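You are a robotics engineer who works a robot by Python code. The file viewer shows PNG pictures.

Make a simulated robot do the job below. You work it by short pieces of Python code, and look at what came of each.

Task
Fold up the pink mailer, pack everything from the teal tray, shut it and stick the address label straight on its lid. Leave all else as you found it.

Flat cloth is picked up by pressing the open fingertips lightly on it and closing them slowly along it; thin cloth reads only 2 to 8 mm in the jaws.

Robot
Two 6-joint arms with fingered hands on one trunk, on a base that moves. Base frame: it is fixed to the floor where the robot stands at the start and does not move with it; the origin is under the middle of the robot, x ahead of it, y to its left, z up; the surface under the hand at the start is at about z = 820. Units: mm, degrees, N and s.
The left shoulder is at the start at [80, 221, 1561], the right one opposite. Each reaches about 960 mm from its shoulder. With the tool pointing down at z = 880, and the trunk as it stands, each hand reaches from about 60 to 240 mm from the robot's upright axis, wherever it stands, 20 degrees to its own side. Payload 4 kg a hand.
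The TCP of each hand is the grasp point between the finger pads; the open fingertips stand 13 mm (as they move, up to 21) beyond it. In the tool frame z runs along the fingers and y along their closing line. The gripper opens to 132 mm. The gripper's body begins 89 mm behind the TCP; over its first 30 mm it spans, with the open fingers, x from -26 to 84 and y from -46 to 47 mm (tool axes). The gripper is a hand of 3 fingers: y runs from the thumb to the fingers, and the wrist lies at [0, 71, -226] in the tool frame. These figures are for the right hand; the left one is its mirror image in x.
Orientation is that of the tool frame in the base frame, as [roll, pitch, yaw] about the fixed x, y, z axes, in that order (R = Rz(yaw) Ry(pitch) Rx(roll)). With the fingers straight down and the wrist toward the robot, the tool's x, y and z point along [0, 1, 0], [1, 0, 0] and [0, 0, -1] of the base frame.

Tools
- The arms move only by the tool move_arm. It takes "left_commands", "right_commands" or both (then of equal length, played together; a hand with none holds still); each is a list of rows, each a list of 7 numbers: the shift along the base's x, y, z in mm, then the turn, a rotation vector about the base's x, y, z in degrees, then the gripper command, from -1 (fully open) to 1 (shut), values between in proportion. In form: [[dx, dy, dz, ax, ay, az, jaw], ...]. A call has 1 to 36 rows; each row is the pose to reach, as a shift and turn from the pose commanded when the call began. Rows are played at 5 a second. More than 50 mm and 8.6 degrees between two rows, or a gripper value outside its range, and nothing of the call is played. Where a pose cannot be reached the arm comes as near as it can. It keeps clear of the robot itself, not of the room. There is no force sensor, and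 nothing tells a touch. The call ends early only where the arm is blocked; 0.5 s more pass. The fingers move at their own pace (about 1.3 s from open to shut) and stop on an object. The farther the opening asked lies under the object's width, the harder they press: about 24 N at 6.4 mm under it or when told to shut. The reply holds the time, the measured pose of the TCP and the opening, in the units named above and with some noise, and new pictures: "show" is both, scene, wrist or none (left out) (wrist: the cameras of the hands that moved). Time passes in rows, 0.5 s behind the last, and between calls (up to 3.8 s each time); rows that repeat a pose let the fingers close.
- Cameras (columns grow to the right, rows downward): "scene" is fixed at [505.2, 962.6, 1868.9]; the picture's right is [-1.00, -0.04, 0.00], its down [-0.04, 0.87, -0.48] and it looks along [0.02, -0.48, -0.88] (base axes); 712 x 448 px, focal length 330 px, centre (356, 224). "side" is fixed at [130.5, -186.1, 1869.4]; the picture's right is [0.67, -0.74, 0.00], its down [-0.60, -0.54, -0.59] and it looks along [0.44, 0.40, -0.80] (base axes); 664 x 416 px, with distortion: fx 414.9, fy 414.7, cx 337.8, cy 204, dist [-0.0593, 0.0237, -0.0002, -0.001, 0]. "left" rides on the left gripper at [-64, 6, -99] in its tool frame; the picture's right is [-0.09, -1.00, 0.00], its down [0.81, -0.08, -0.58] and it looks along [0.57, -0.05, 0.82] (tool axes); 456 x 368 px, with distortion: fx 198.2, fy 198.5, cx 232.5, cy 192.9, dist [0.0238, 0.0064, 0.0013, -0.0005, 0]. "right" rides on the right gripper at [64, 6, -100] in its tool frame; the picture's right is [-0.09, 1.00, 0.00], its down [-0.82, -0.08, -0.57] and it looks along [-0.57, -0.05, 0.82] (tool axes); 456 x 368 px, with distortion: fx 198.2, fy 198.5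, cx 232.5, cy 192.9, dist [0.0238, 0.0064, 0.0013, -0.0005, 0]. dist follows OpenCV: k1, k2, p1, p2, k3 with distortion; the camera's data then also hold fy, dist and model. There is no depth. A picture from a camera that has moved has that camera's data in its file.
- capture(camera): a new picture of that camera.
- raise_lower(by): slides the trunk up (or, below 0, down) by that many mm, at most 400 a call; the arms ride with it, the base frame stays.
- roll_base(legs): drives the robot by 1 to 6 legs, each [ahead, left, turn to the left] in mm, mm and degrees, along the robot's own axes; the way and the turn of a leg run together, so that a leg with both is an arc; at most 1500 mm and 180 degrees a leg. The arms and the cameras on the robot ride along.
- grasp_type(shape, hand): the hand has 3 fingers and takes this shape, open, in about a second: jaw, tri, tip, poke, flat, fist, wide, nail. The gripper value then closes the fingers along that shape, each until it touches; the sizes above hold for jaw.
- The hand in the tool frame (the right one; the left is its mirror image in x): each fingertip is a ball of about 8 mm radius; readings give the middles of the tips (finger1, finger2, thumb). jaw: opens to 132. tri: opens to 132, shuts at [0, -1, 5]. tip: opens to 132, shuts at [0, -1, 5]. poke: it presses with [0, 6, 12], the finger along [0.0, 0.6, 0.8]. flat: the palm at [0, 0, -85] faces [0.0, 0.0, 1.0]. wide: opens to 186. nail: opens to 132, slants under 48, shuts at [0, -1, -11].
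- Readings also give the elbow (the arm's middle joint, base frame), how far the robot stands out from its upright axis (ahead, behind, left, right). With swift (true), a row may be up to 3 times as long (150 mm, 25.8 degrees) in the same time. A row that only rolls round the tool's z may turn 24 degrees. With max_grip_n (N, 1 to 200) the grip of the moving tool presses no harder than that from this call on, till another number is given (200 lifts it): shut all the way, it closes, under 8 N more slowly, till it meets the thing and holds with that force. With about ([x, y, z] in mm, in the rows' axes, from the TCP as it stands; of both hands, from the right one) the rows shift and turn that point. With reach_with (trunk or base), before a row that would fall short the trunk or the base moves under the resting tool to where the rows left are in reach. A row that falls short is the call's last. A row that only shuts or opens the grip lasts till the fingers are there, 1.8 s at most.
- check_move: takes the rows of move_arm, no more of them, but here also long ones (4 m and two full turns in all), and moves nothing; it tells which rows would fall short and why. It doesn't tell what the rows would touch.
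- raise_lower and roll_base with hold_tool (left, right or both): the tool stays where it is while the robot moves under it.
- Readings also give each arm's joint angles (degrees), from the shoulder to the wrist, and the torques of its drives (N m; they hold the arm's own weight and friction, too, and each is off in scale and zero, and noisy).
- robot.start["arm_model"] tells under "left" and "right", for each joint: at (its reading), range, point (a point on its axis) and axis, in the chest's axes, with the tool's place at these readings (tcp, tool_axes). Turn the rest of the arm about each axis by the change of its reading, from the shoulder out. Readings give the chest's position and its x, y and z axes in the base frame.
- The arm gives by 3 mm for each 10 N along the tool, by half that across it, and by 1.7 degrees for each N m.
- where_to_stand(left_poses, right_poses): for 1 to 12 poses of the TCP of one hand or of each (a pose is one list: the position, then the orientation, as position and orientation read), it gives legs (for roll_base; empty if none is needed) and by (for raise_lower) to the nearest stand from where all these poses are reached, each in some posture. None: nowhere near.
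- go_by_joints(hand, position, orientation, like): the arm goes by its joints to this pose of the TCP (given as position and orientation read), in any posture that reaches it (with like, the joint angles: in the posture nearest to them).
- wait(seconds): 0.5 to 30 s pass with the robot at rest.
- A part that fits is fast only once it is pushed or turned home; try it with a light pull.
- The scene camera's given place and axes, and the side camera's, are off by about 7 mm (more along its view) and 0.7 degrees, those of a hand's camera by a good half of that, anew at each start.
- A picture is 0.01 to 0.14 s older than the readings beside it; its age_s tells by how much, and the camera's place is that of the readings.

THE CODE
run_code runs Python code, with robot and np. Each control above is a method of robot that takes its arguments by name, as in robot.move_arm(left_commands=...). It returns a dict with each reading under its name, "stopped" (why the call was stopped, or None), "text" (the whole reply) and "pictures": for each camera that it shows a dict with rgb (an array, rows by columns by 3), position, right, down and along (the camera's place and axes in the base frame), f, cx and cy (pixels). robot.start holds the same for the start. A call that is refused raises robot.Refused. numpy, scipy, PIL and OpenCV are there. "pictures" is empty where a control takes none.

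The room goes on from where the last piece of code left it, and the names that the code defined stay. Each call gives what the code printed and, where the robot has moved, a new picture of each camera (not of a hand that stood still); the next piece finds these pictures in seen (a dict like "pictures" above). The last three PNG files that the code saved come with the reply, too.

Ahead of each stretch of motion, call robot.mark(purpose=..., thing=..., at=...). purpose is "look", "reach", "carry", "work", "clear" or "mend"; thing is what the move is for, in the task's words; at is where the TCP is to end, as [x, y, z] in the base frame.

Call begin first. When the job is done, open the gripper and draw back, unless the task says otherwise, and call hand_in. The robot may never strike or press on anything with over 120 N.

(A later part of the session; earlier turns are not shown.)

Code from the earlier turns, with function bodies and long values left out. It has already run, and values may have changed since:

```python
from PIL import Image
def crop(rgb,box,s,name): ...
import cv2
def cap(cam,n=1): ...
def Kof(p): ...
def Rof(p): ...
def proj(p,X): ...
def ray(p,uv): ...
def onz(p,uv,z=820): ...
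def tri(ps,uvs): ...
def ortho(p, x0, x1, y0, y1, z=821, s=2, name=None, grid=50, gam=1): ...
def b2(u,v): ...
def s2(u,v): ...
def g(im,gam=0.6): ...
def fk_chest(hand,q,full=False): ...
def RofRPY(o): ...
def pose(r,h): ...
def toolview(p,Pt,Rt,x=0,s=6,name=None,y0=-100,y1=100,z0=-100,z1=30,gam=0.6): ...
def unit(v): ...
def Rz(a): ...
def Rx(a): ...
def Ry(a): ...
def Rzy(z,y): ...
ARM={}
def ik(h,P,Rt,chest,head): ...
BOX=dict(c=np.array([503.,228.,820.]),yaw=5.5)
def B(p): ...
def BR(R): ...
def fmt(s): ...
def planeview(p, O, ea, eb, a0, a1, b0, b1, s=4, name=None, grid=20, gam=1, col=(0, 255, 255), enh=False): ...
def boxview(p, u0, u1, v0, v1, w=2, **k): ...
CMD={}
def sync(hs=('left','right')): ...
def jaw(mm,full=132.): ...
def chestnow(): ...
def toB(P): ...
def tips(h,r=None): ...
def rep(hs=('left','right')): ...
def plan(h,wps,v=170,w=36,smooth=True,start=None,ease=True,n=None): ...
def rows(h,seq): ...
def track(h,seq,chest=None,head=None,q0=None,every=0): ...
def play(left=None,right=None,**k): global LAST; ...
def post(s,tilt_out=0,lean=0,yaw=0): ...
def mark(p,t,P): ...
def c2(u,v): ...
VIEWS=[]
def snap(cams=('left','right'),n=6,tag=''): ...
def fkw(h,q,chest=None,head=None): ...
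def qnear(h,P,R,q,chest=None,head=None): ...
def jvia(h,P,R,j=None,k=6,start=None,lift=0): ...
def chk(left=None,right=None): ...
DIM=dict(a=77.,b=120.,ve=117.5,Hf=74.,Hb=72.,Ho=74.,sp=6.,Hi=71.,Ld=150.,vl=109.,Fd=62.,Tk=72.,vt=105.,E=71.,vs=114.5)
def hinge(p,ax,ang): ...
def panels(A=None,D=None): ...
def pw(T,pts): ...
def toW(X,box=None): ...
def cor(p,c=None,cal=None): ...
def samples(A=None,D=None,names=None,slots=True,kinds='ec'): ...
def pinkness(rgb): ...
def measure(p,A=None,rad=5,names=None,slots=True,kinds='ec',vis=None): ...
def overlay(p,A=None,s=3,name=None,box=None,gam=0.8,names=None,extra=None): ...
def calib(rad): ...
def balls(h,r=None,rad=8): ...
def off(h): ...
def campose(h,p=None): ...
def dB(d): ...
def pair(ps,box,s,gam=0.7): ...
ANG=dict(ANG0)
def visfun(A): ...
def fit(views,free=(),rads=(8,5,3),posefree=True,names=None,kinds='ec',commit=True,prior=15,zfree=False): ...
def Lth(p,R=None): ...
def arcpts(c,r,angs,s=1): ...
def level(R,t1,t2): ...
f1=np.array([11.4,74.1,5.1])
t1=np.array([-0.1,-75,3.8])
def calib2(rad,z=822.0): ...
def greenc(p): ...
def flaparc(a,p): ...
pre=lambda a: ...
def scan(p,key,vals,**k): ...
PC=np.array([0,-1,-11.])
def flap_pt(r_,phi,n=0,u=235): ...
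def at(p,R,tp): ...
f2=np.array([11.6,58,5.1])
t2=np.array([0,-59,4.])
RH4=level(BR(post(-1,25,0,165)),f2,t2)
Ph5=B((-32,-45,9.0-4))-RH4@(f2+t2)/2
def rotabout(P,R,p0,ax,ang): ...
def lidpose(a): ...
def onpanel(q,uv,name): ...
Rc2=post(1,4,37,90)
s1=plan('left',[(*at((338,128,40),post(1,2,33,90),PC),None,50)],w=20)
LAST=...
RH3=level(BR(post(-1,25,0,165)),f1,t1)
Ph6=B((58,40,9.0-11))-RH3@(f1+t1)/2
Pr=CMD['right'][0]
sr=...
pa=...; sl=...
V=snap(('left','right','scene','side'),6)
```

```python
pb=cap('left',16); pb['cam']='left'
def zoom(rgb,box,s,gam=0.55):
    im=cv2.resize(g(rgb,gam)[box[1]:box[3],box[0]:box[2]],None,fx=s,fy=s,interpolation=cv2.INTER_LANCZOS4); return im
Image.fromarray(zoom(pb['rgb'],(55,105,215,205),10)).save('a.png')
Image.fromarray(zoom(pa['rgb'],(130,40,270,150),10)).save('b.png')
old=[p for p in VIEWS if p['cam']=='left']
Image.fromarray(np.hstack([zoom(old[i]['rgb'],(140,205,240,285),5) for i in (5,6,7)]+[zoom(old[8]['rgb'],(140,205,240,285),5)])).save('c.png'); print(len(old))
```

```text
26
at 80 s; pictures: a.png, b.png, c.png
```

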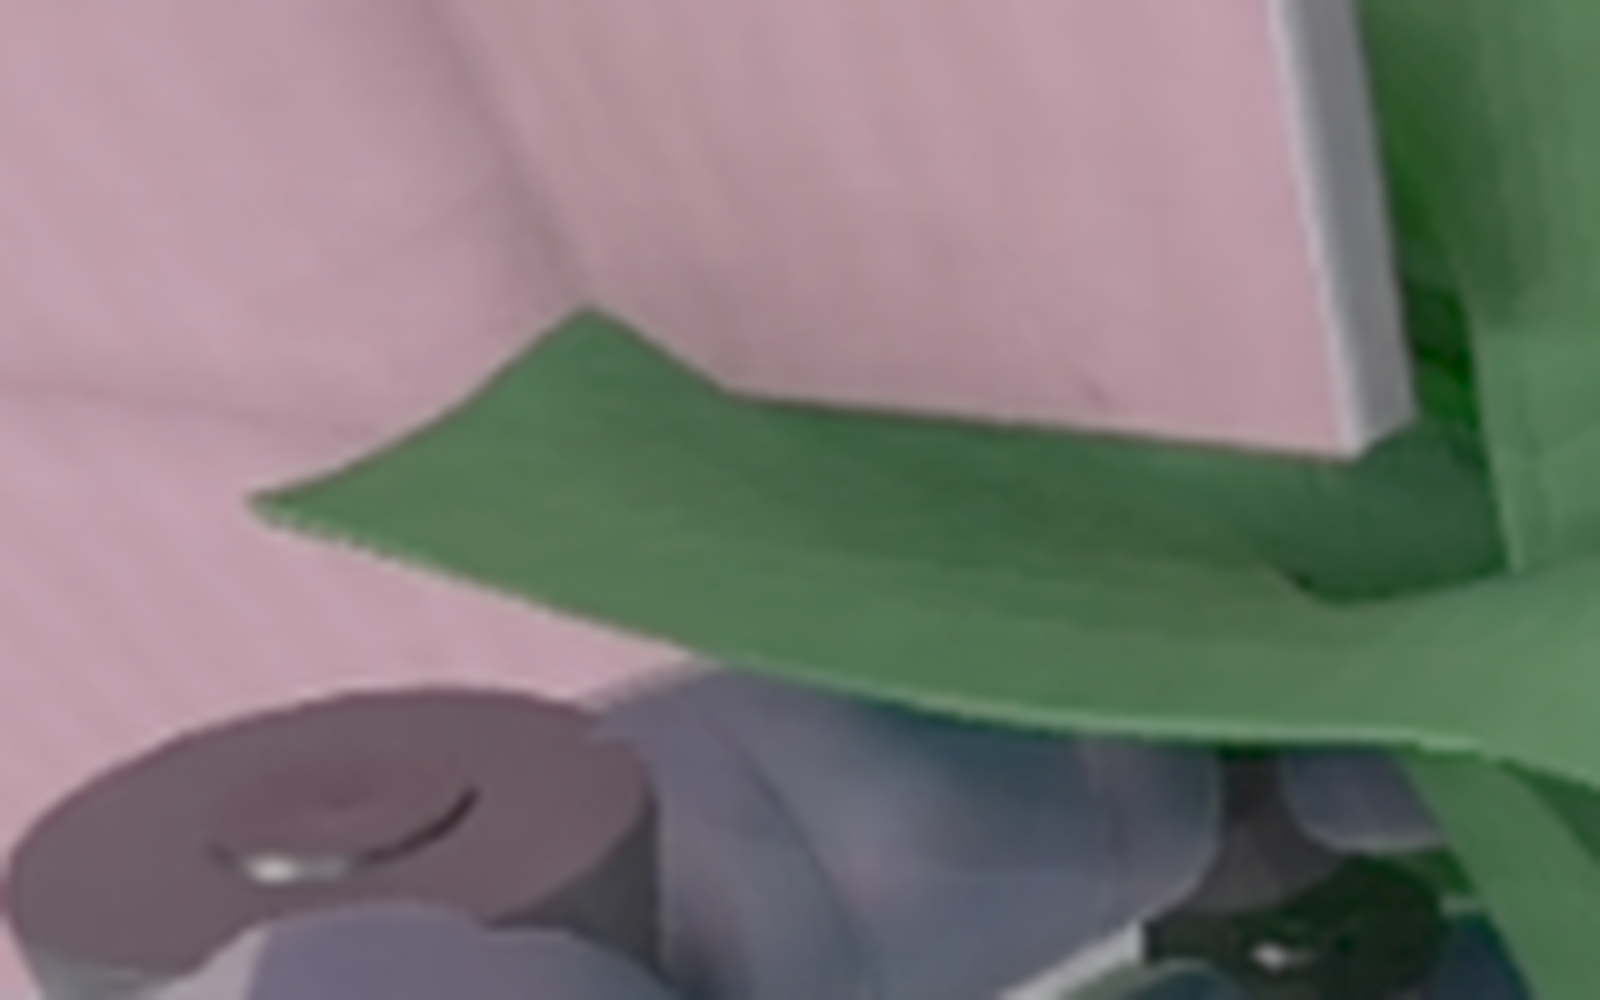

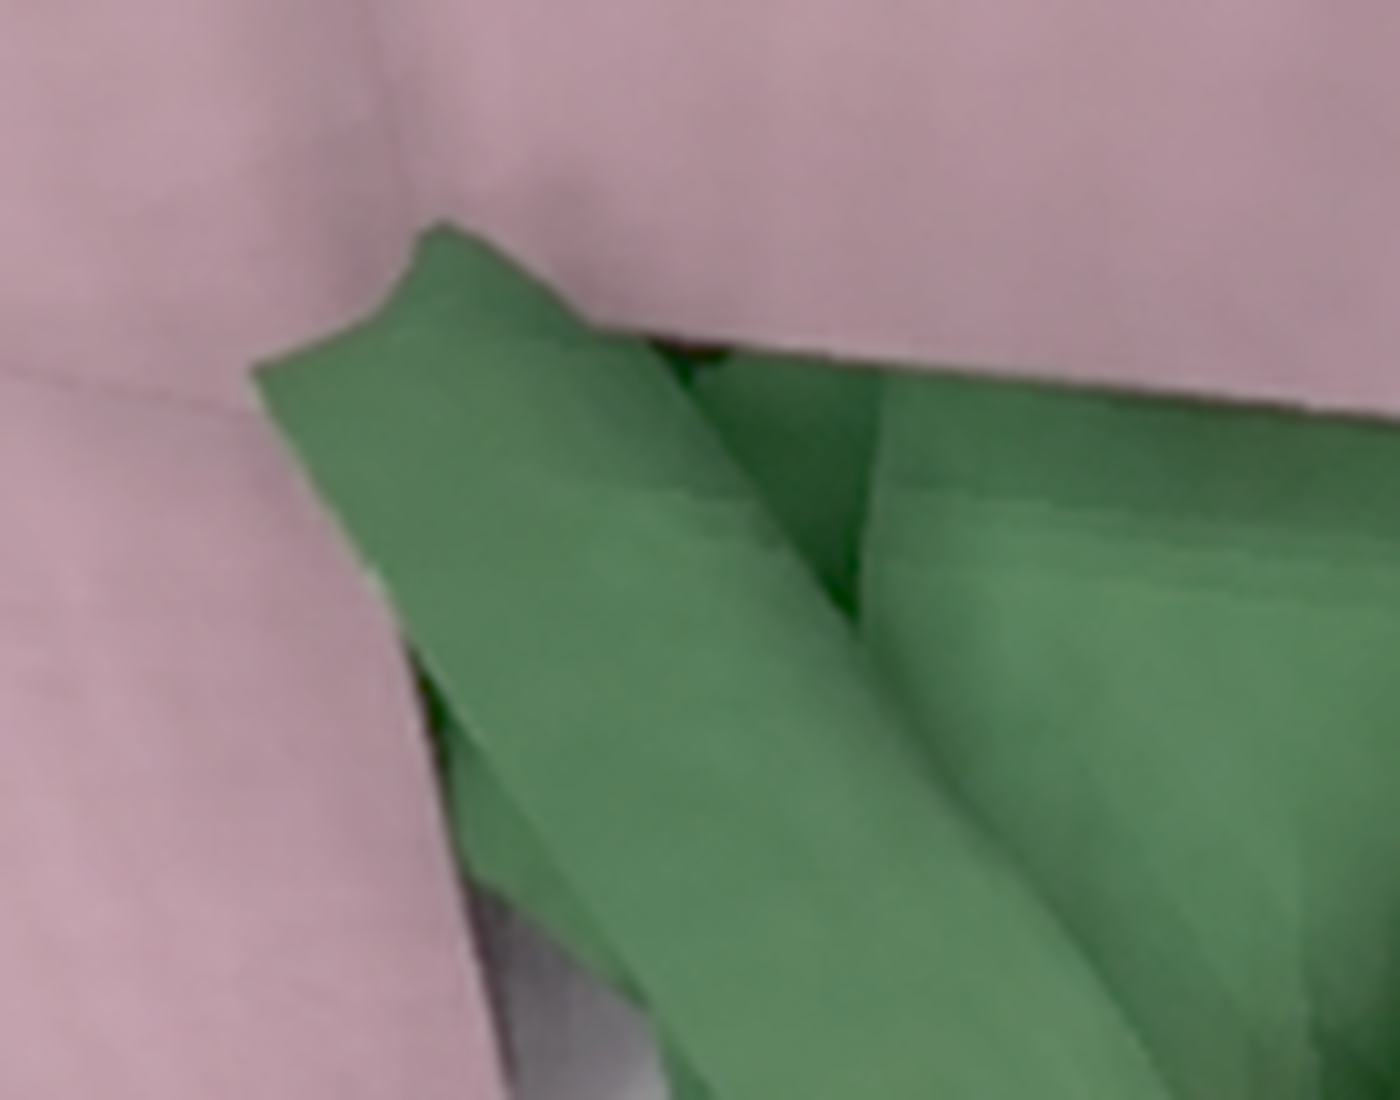

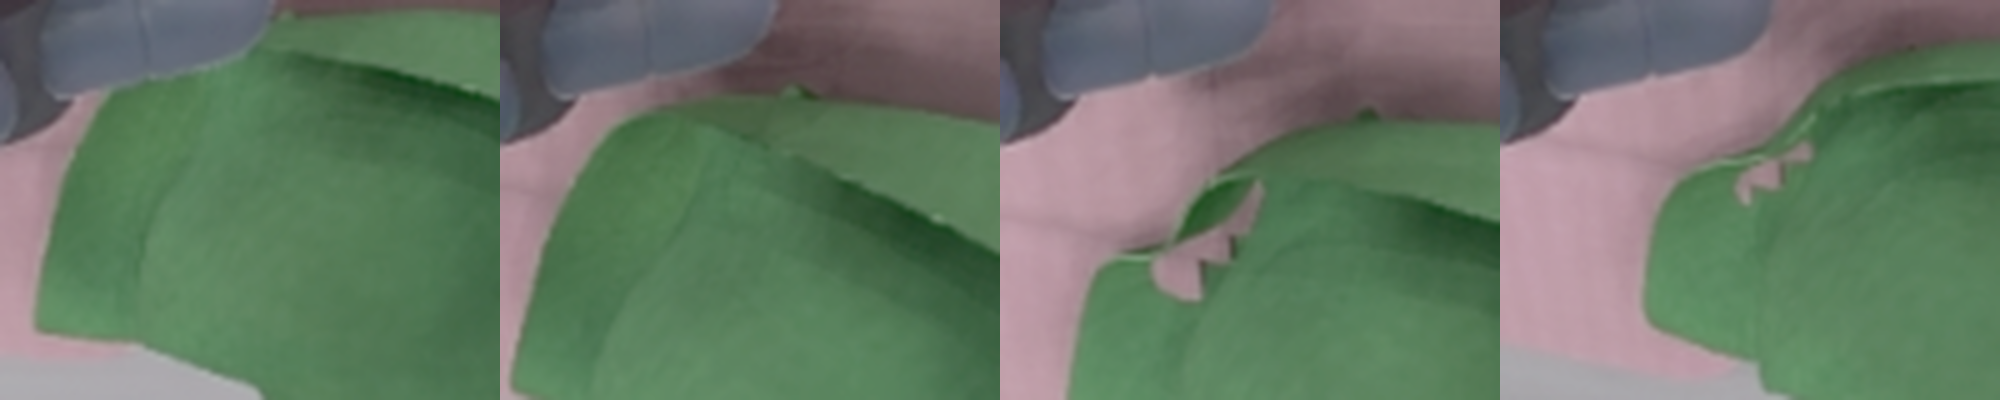

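```python
BOX_before=dict(BOX)
print('pinch now',toB(tips('left').mean(0)))
Rd=post(1,8,28,90); dr=np.array([0.73,0.68,0]); anc=np.array([289,109,24.])
RH3=level(BR(post(-1,25,0,165)),f1,t1); Ph7=B((64,-88,9.0-15))-RH3@(f1+t1)/2
Pr=CMD['right'][0]
sl=plan('left',[(*at((310,163,32),post(1,10,23,90),PC),None,40),(*at(anc+dr*62+[0,0,8],Rd,PC),None,40)],w=20)
sr=plan('right',[(Pr+dB((0,0,2)),None,None,6),(Pr+dB((0,-4,26)),None,None,60),(Ph7+dB((0,8,36)),RH3,-1,160),(Ph7+[0,0,17],RH3,None,60),(Ph7,RH3,None,25)])
track('left',sl); track('right',sr)
mark('mend','green cloth',at(anc+dr*100,Rd,PC)[0])
if chk(sl,sr):
    play(sl,sr,max_grip_n=200); rep(); pa=cap('left',2)
    sl=plan('left',[(*at(anc+dr*90+[0,0,3],Rd,PC),None,22)])
    if chk(sl): play(sl); rep()
V=snap(('left','scene','side'),4)
Image.fromarray(np.hstack([g(pa['rgb'],0.6),g(V['left']['rgb'],0.6)])).resize((1824,736)).save('a.png')
Image.fromarray(np.hstack([overlay(V['scene'],ANG,s=8,box=(245,190,335,280),gam=0.6),overlay(V['side'],ANG,s=8,box=(285,120,375,210),gam=0.6)])).save('b.png')
```

```text
pinch now [306.88 174.64  32.77]
left 7 rows, margin 30.3 max step 4.2 end [-10.  41.  49. -39. -80. -58.]
right 14 rows, margin 12.9 max step 8.0 end [  -5.    2.  104.   11.  -64. -159.]
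check: ok
t 84.2 stopped None chest [45.5, 201.9, 1343.7]
left tcpB [337.6 149.2  22.3] err [-1.8  0.4 -0.2] [-0.2  0.1 -0.6] open 0.1 nail
   tips tool [[-11.8, 7.0, -12.8], [12.0, 5.1, -10.6], [0.1, -4.2, -15.6]] 
   tips box [[321.1, 143.3, 29.0], [343.2, 146.2, 37.9], [330.4, 155.4, 35.4]]
   q [-10.3, 40.2, 0.0, 51.3, -38.9, -80.3, -58.7] tau [-1.51, 21.83, -1.45, 7.45, -0.55, 0.28, -0.07]
right tcpB [ 66.  -83.6  14.5] err [ 1.4  1.1 14.1] [ 0.3 -0.4  0. ] open 130.9 jaw
   tips tool [[11.5, 75.9, 4.0], [-12.1, 74.4, 4.2], [0.2, -74.9, 3.6]] 
   tips box [[-10.1, -74.3, 8.6], [-3.3, -53.8, 18.2], [138.9, -99.9, 8.7]]
   q [-5.0, 1.9, 0.0, 106.8, 11.8, -65.8, -159.1] tau [0.44, -3.75, 0.71, -5.18, -2.87, -1.68, -1.06]
check: ok
t 86.2 stopped None chest [45.6, 200.9, 1342.3]
left tcpB [356.1 165.5  17.3] err [-3.8 -2.3 -0.2] [ 0.   0.3 -0.5] open 0.1 nail
   tips tool [[-12.6, 7.8, -13.0], [12.0, 5.1, -10.6], [0.1, -4.2, -15.6]] 
   tips box [[338.9, 158.7, 24.0], [361.8, 162.5, 32.8], [349.0, 171.7, 30.5]]
   q [-8.4, 43.9, 0.0, 43.7, -39.3, -76.1, -57.7] tau [3.16, 24.96, -1.52, 9.1, -2.08, 0.69, 0.39]
right tcpB [ 65.5 -83.5  14.7] err [ 0.9  1.2 14.3] [ 0.3 -0.5  0.1] open 131.9 jaw
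   tips tool [[12.4, 75.3, 5.6], [-12.1, 74.4, 4.2], [0.0, -76.1, 3.9]] 
   tips box [[-10.1, -74.5, 6.8], [-3.8, -53.8, 18.3], [139.7, -99.7, 8.8]]
   q [-5.0, 2.0, 0.0, 106.7, 11.9, -66.0, -159.1] tau [1.32, -2.79, 0.31, -5.22, -3.16, -1.67, -1.28]
at 93 s; pictures: scene, right, left, side, a.png, b.png
```

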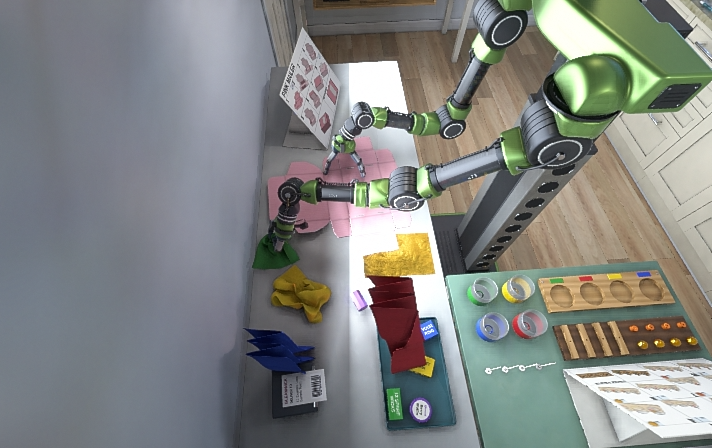

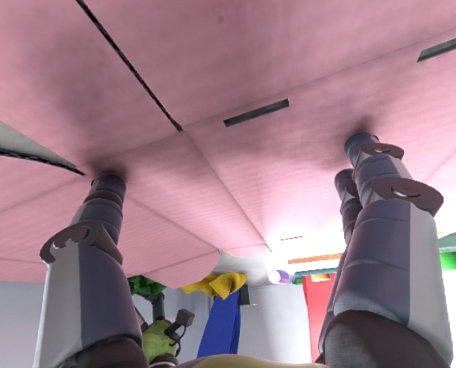

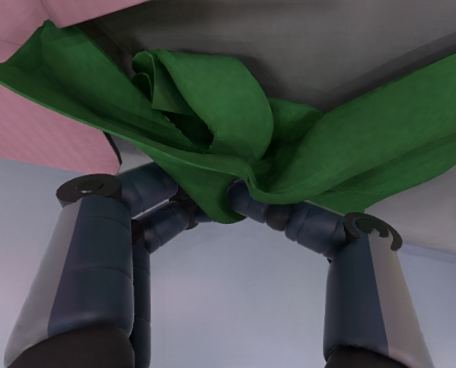

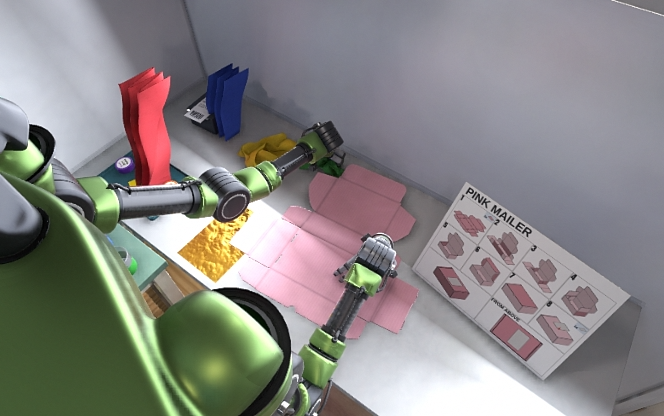

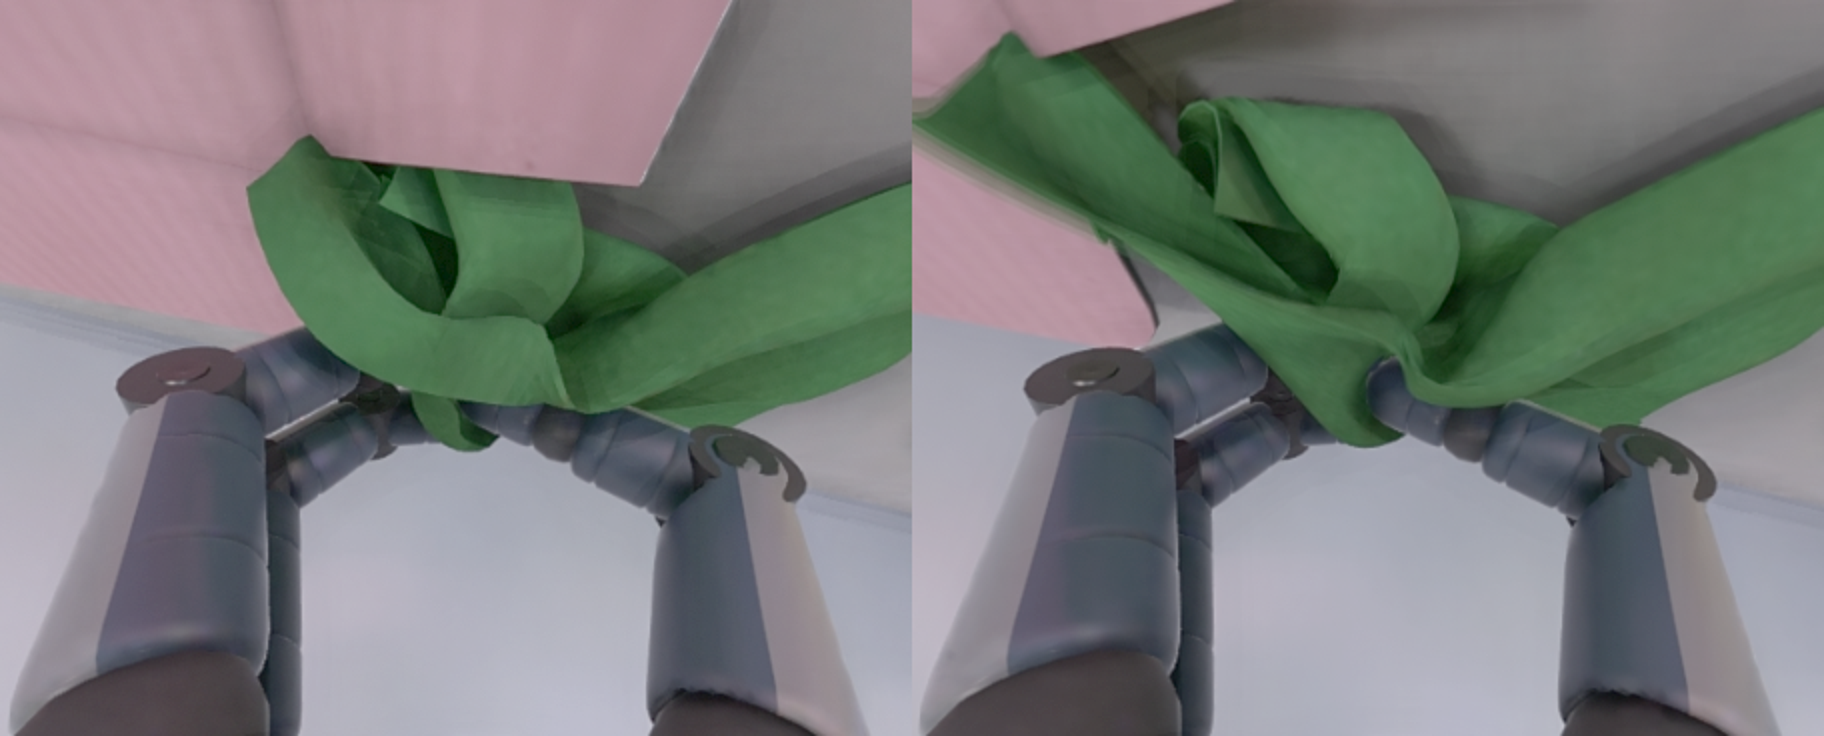

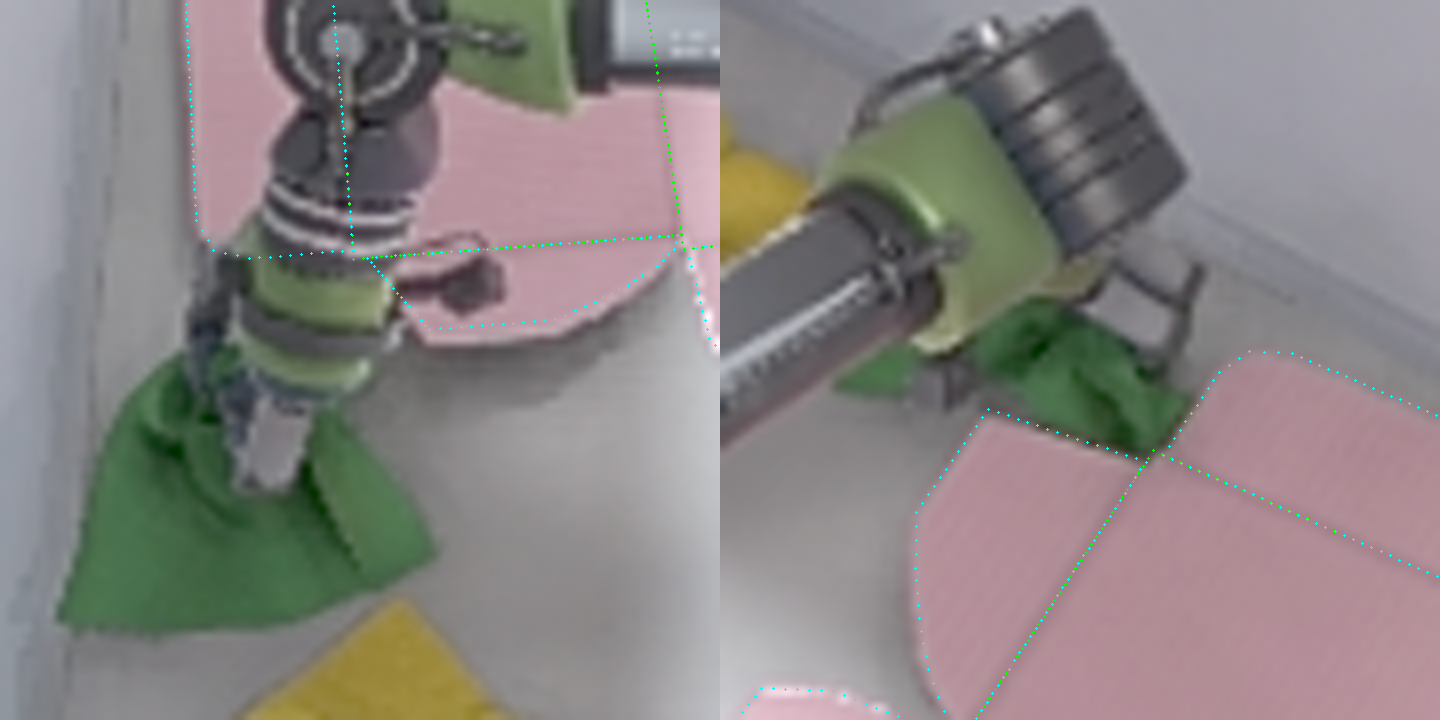

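```python
sl=plan('left',[(*at((366,188,27),Rd,PC),None,22)])
if chk(sl): r1=play(sl,show='wrist'); rep()
V=snap(('left',),1)
Image.fromarray(np.hstack([g(r1['pictures']['left']['rgb'],0.6),g(V['left']['rgb'],0.6)])).resize((1824,736)).save('a.png')
```

```text
check: ok
t 99.9 stopped None chest [45.4, 200.5, 1342.0]
left tcpB [369.3 185.4  18.2] err [-1.9 -0.3  0.7] [-0.3 -0.1 -0.6] open 0.1 nail
   tips tool [[-12.0, 8.3, -11.4], [12.0, 4.3, -10.0], [0.0, -3.7, -15.3]] 
   tips box [[353.2, 178.0, 23.8], [375.1, 183.2, 33.1], [362.1, 191.1, 31.0]]
   q [-6.4, 45.8, 0.0, 40.3, -39.1, -73.4, -58.1] tau [-2.05, 21.99, -1.52, 7.05, -0.58, 0.33, -0.03]
right tcpB [ 65.9 -83.5  14.8] err [ 1.3  1.2 14.4] [ 0.3 -0.3  0.2] open 131.7 jaw
   tips tool [[12.4, 75.3, 5.6], [-12.1, 74.4, 4.2], [-0.4, -75.6, 4.0]] 
   tips box [[-9.7, -74.6, 7.1], [-3.4, -53.9, 18.7], [139.7, -99.1, 8.7]]
   q [-4.9, 2.1, 0.0, 106.7, 11.9, -66.2, -159.2] tau [0.52, -3.6, 0.68, -5.18, -2.85, -1.59, -1.08]
at 100 s; pictures: scene, left, side, a.png
```

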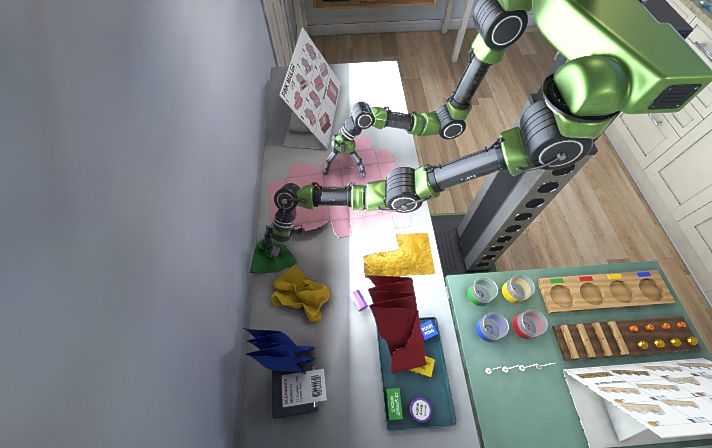

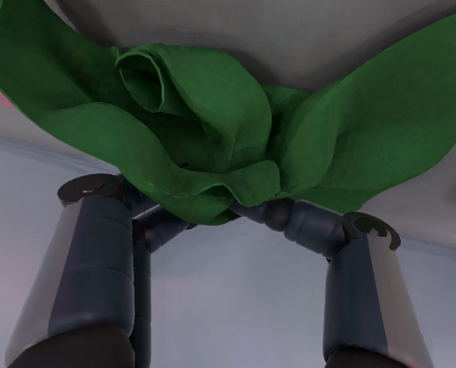

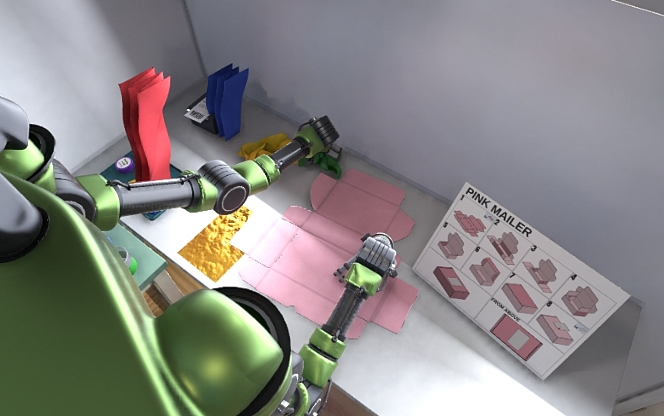

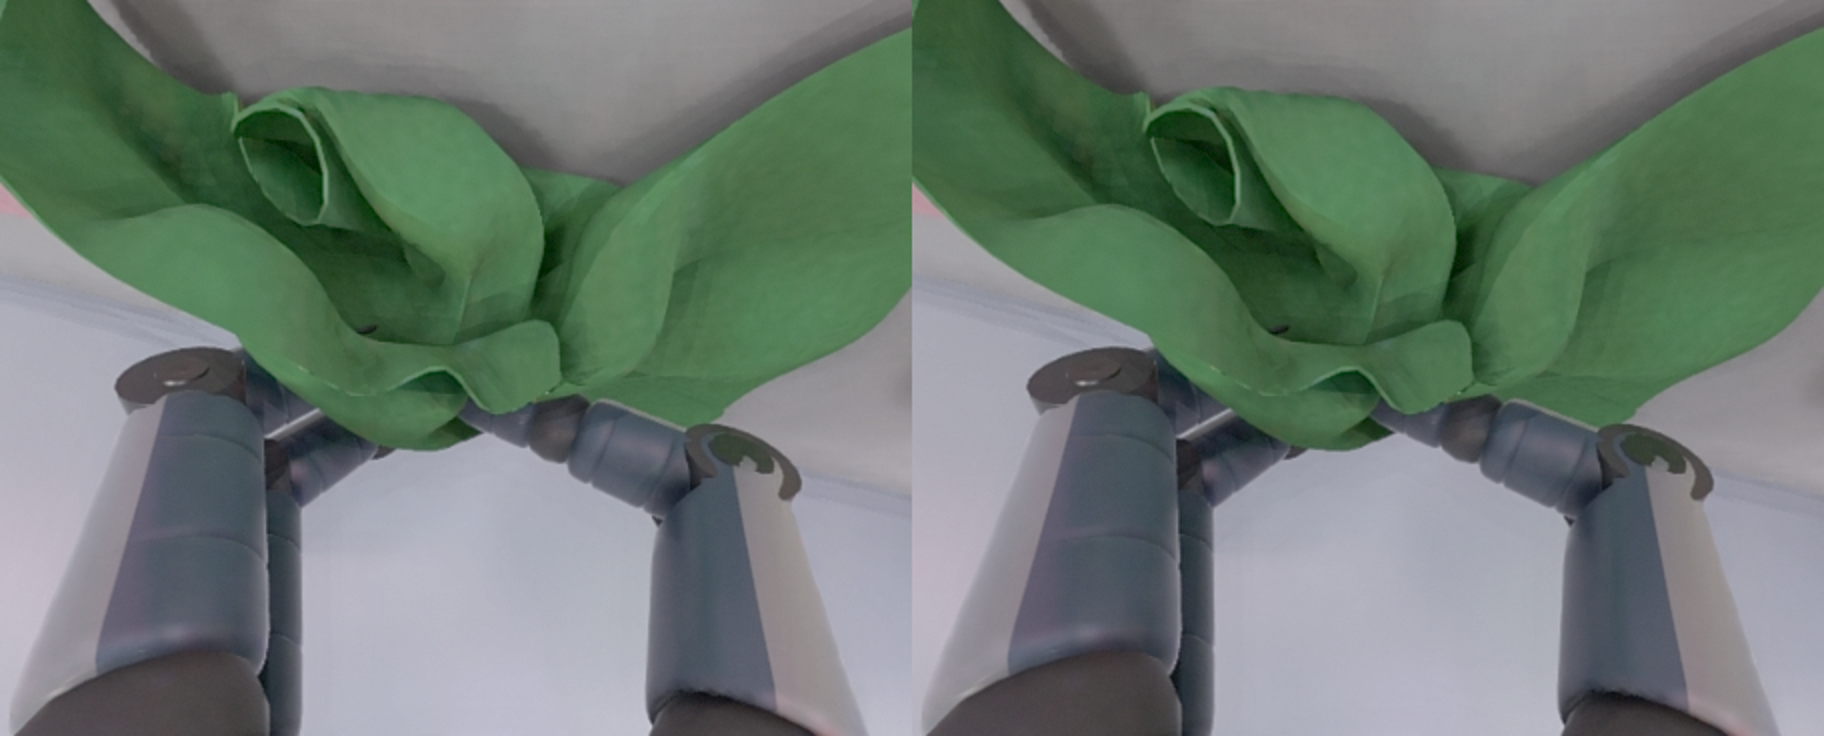

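```python
V=snap(('scene','side','right'),8); fit(list(V.values()),['dL','Bk','lid','tuck'],rads=(8,5,3))
Image.fromarray(np.hstack([zoom(V['scene']['rgb'],(245,200,315,280),11),zoom(V['side']['rgb'],(295,130,365,210),11)])).save('b.png')
overlay(V['right'],ANG,s=12,box=(110,250,230,330),name='c.png',gam=0.6)
```

```text
fit n [304, 422, 200] med 0.16 c [512.13 223.23 822.  ] yaw 12.55 {'dL': 36.7, 'Bk': 0.0, 'lid': 0.2, 'tuck': -0.8}
at 100 s; pictures: b.png, c.png
```

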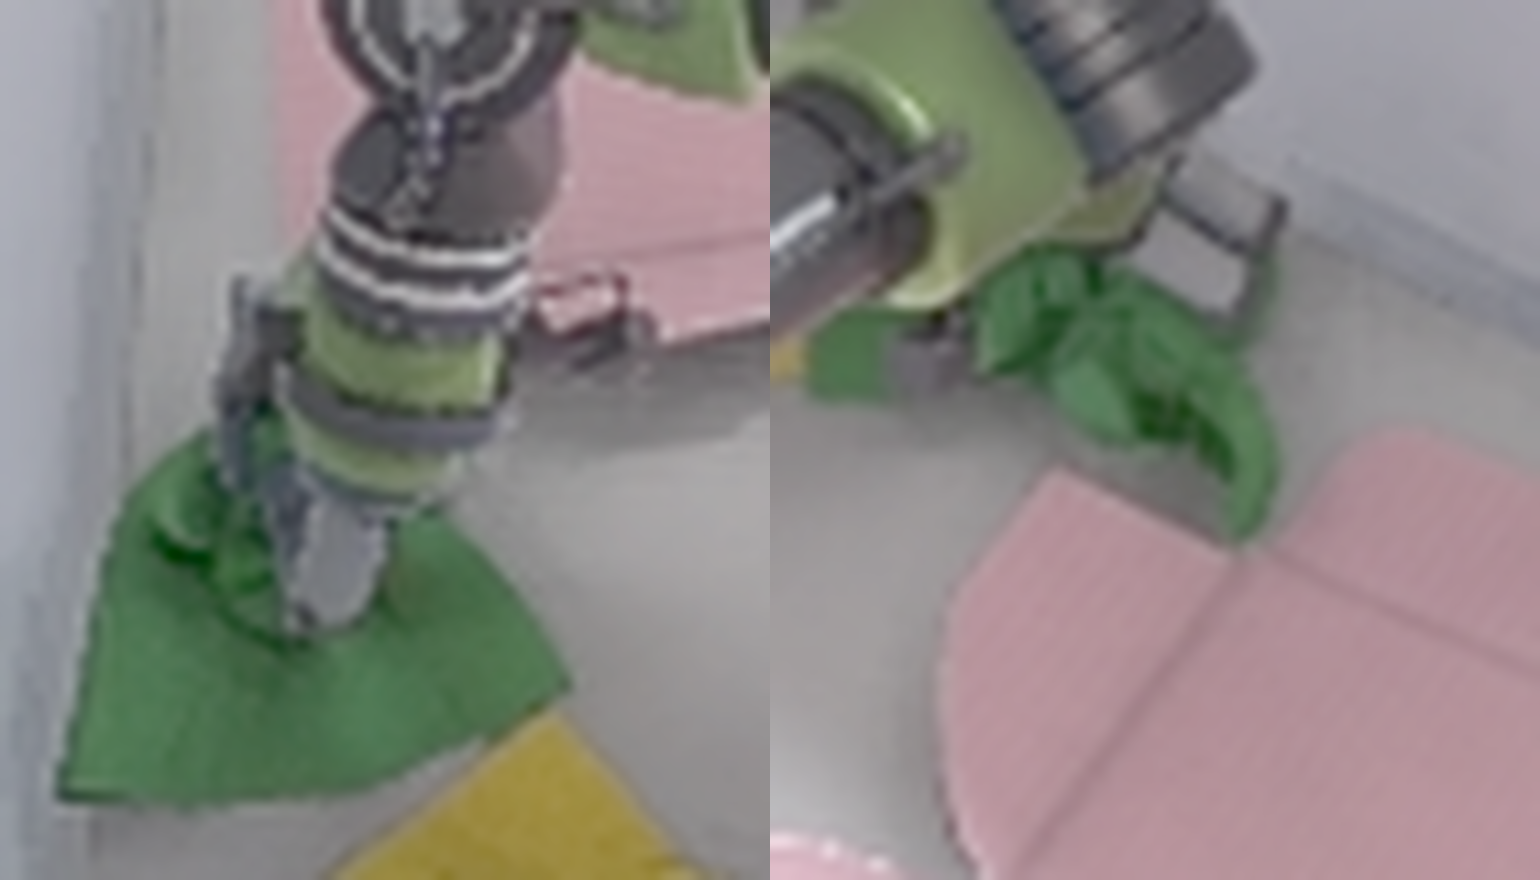

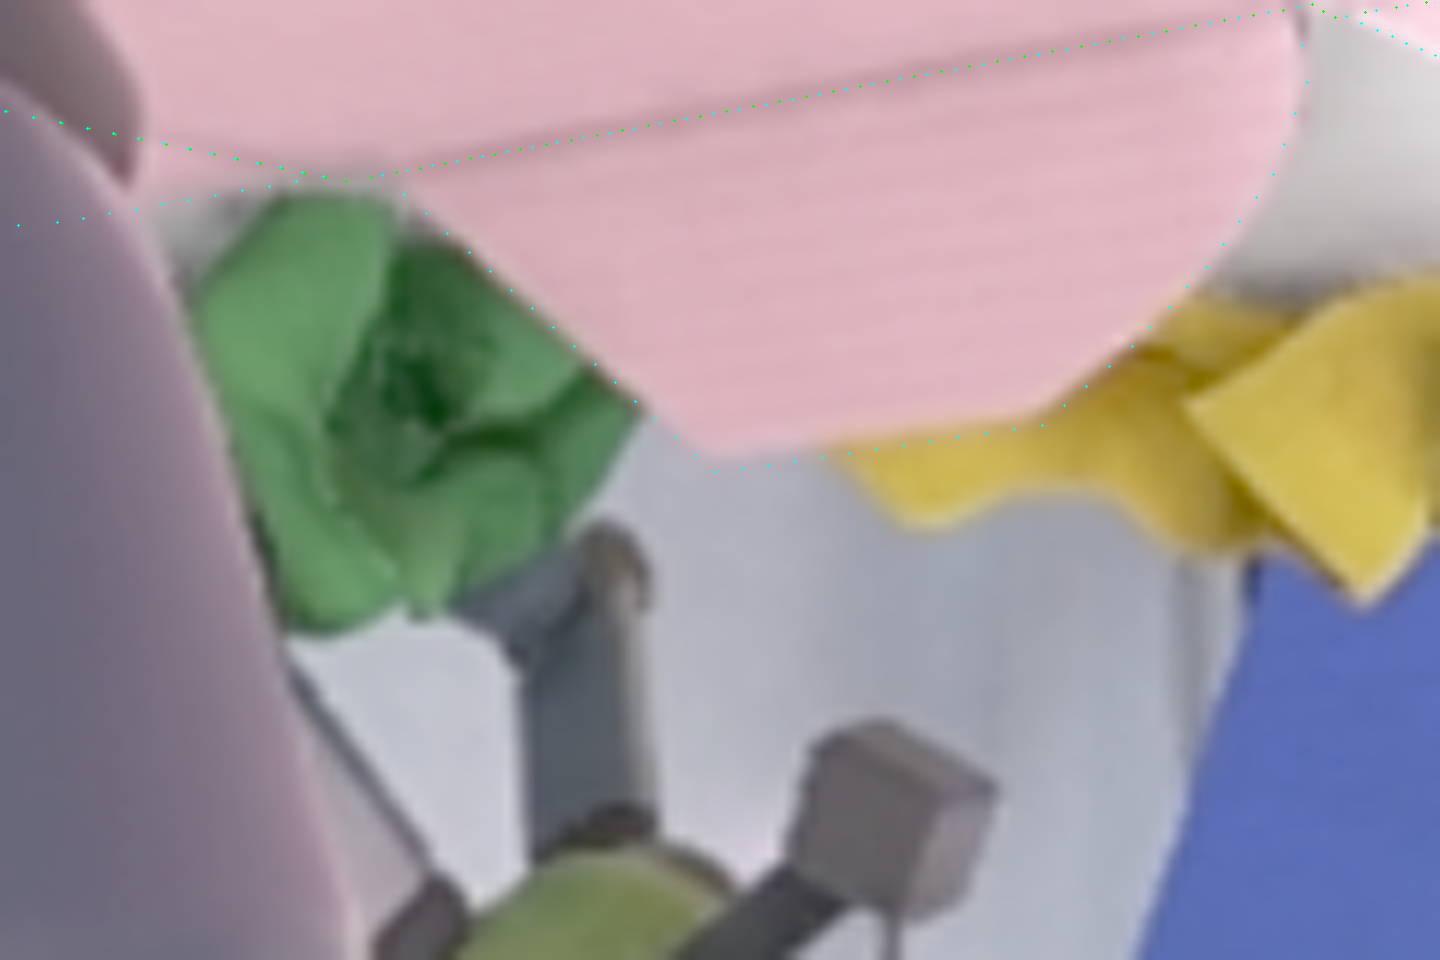

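```python
def lidgrip(th_,phi,r_=46,u=235,n=0):
    P,R=at(flap_pt(r_,phi,n,u),post(1,90-phi,0,90),PC); return rotabout(P,R,(DIM['a'],0,1.0),(0,-1,0),th_)
ph=lambda t: np.interp(t,[0,15,50,90,130,160],[52,52,35,10,-15,-25])
for ch in (1342,1410,1470):
    c=np.array([46,201,ch]); q=qnear('left',*lidgrip(0,52),np.array(LAST['left_joint angles']),c) if ik('left',*lidgrip(0,52),c,5.7) else None
    print('chest',ch)
    if q is not None: track('left',[(*lidgrip(t,ph(t)),1) for t in range(0,161,4)],chest=c,q0=q,every=5)
for t in (90,130,158):
    P,R=lidgrip(t,ph(t)); print(t,'wrist',P+R@ARM['left']['wr'],toB(P+R@ARM['left']['wr']),'cam',toB(P+R@[-74,6,-100]),'knuckle',toB(P+R@[0,55,-45]))
for yaw in (140,150,160):
    print(yaw,fmt(ik('right',B((0,-240,13)),BR(post(-1,22,0,yaw)),*chestnow())),'  ',fmt(ik('right',B((0,-240,13)),BR(post(-1,10,0,yaw)),*chestnow())))
```

```text
chest 1342
left 0 [ -0.  37.  61.  -2. -98. -83.] m 17
left 5 [ -1.  22.  91.  -2. -93. -83.] m 22
left 10 [  3.   8. 108.   8. -76. -89.] m 39
left 15 [   9.   -3.  114.   29.  -55. -109.] m 33
left 20 [  16.   -8.  111.   66.  -47. -149.] m 23
left 25 [  20.   -8.  104.   95.  -59. -185.] m -13
left 30 [  22.   -6.   99.  105.  -77. -207.] m -35
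left 35 [  22.   -7.   98.  107.  -91. -227.] m -55
left 40 [  23.  -10.   98.  104. -101. -248.] m -76
left 41 rows, margin -76.4 max step 8.8 end [  23.  -10.   98.  104. -101. -248.]
chest 1410
left 0 [ -0.  38.  47.  -2. -85. -83.] m 30
left 5 [ -1.  20.  83.  -2. -83. -83.] m 32
left 10 [  3.   6. 100.   8. -65. -91.] m 47
left 15 [   9.   -5.  104.   33.  -45. -116.] m 43
left 20 [  16.   -8.   99.   77.  -44. -164.] m 8
left 25 [  20.   -7.   91.  101.  -61. -198.] m -26
left 30 [  22.   -5.   86.  107.  -80. -218.] m -46
left 35 [  22.   -5.   85.  106.  -94. -238.] m -66
left 40 [  23.   -7.   84.  102. -103. -260.] m -88
left 41 rows, margin -87.9 max step 10.1 end [  23.   -7.   84.  102. -103. -260.]
chest 1470
left 0 [ -0.  46.  21.  -2. -67. -82.] m 8
left 5 [ -1.  19.  73.  -2. -73. -82.] m 42
left 10 [  3.   5.  90.   9. -55. -93.] m 57
left 15 [   9.   -4.   94.   40.  -37. -125.] m 47
left 20 [  16.   -7.   88.   87.  -42. -179.] m -7
left 25 [  20.   -4.   78.  106.  -63. -209.] m -37
left 30 [  22.   -1.   71.  109.  -83. -229.] m -57
left 35 [  22.   -1.   70.  105.  -97. -248.] m -76
left 40 [  23.   -3.   69.   99. -105. -271.] m -99
left 41 rows, margin -99.2 max step 20.2 end [  23.   -3.   69.   99. -105. -271.]
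90 wrist [396.66 559.32 981.28] [-39.69 353.15 159.28] cam [ 45.88 240.73  85.29] knuckle [  7.17 178.06 159.29]
130 wrist [403.53 587.59 942.73] [-26.83 379.26 120.73] cam [ 43.74 241.21  83.36] knuckle [-50.99 200.77 100.47]
158 wrist [377.25 578.39 920.76] [-54.5  375.98  98.76] cam [ 16.82 234.89  77.77] knuckle [-77.   204.97  43.09]
140 m  18 [  13    2  110    5  -82 -154] | m -11 [  13    2  110 -175   82   26]    m  21 [   6    0  113   -9  -79 -151] | m  -7 [  6   0 113 171  79  29]
150 m   8 [  15    1  110   12  -79 -164] | m  -4 [  15    1  110 -168   79   16]    m  10 [   8   -1  113   -2  -76 -162] | m -14 [  8  -1 113 178  76  18]
160 m   3 [  17    1  110 -161   78    5] | m  -3 [  17    1  110   19  -78 -175]    m  -1 [  10   -1  113    6  -75 -173] | m -10 [  10   -1  113 -174   75    7]
at 100 s; pictures: none, as the robot has not moved
```

```python
def lidgrip(th_,phi,r_=46,u=238,n=0,lean=-18):
    R=Rx(-(90-phi))@Ry(-lean)@post(1,0,0,90)
    P,R=at(flap_pt(r_,phi,n,u),R,PC); return rotabout(P,R,(DIM['a'],0,1.0),(0,-1,0),th_)
ph=lambda t: np.interp(t,[0,15,55,90,110],[52,52,34,12,5])
q=qnear('left',*lidgrip(0,52),np.array(LAST['left_joint angles'])); track('left',[(*lidgrip(t,ph(t)),1) for t in range(0,109,4)],q0=q,every=4)
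P,R=CMD['left']
s0=plan('left',[(P+dB((0,0,2)),None,jaw(42))],n=1)
sl=plan('left',[(P+dB((-8,0,45)),None,None,70),(*at((290,175,100),post(1,25,8,90),PC),None,110),(*lidgrip(0,52,92,n=8),jaw(37),100),(*lidgrip(0,52,48,n=6),None,60),(*lidgrip(0,52,46,n=1),jaw(20),40)],start=s0[-1],w=36)
RH4=level(BR(post(-1,25,0,155)),f2,t2); Ph5=B((-35,-40,11.0-4.5))-RH4@(f2+t2)/2
Pr=CMD['right'][0]
sr=plan('right',[(Pr+dB((-2,0,36)),None,None,70),(Ph5+dB((12,-4,22)),RH4,jaw(100),160),(Ph5+[0,0,8],RH4,None,70),(Ph5,RH4,None,25)])
track('left',sl); track('right',sr)
if chk(s0+sl,sr):
    mark('clear','green cloth',sl[4][0]); play(s0)
    mark('reach','pink mailer',sl[-1][0]); play(sl[:-6],sr); rep()
    rest_l=sl[-6:]
V=snap(('left','right','scene','side'),3); fit(list(V.values()),['dL','Bk','lid'],rads=(8,5,3))
overlay(V['left'],ANG,s=3,name='a.png',gam=0.6); print(greenc(V['scene']))
```

```text
Traceback (most recent call last):
  File "code52", line 6, in <module>
    q=qnear('left',*lidgrip(0,52),np.array(LAST['left_joint angles'])); track('left',[(*lidgrip(t,ph(t)),1) for t in range(0,109,4)],q0=q,every=4)
  File "code13", line 11, in qnear
    return cand[0]
           ~~~~^^^
IndexError: list index out of range
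at 100 s; pictures: none, as the robot has not moved
```

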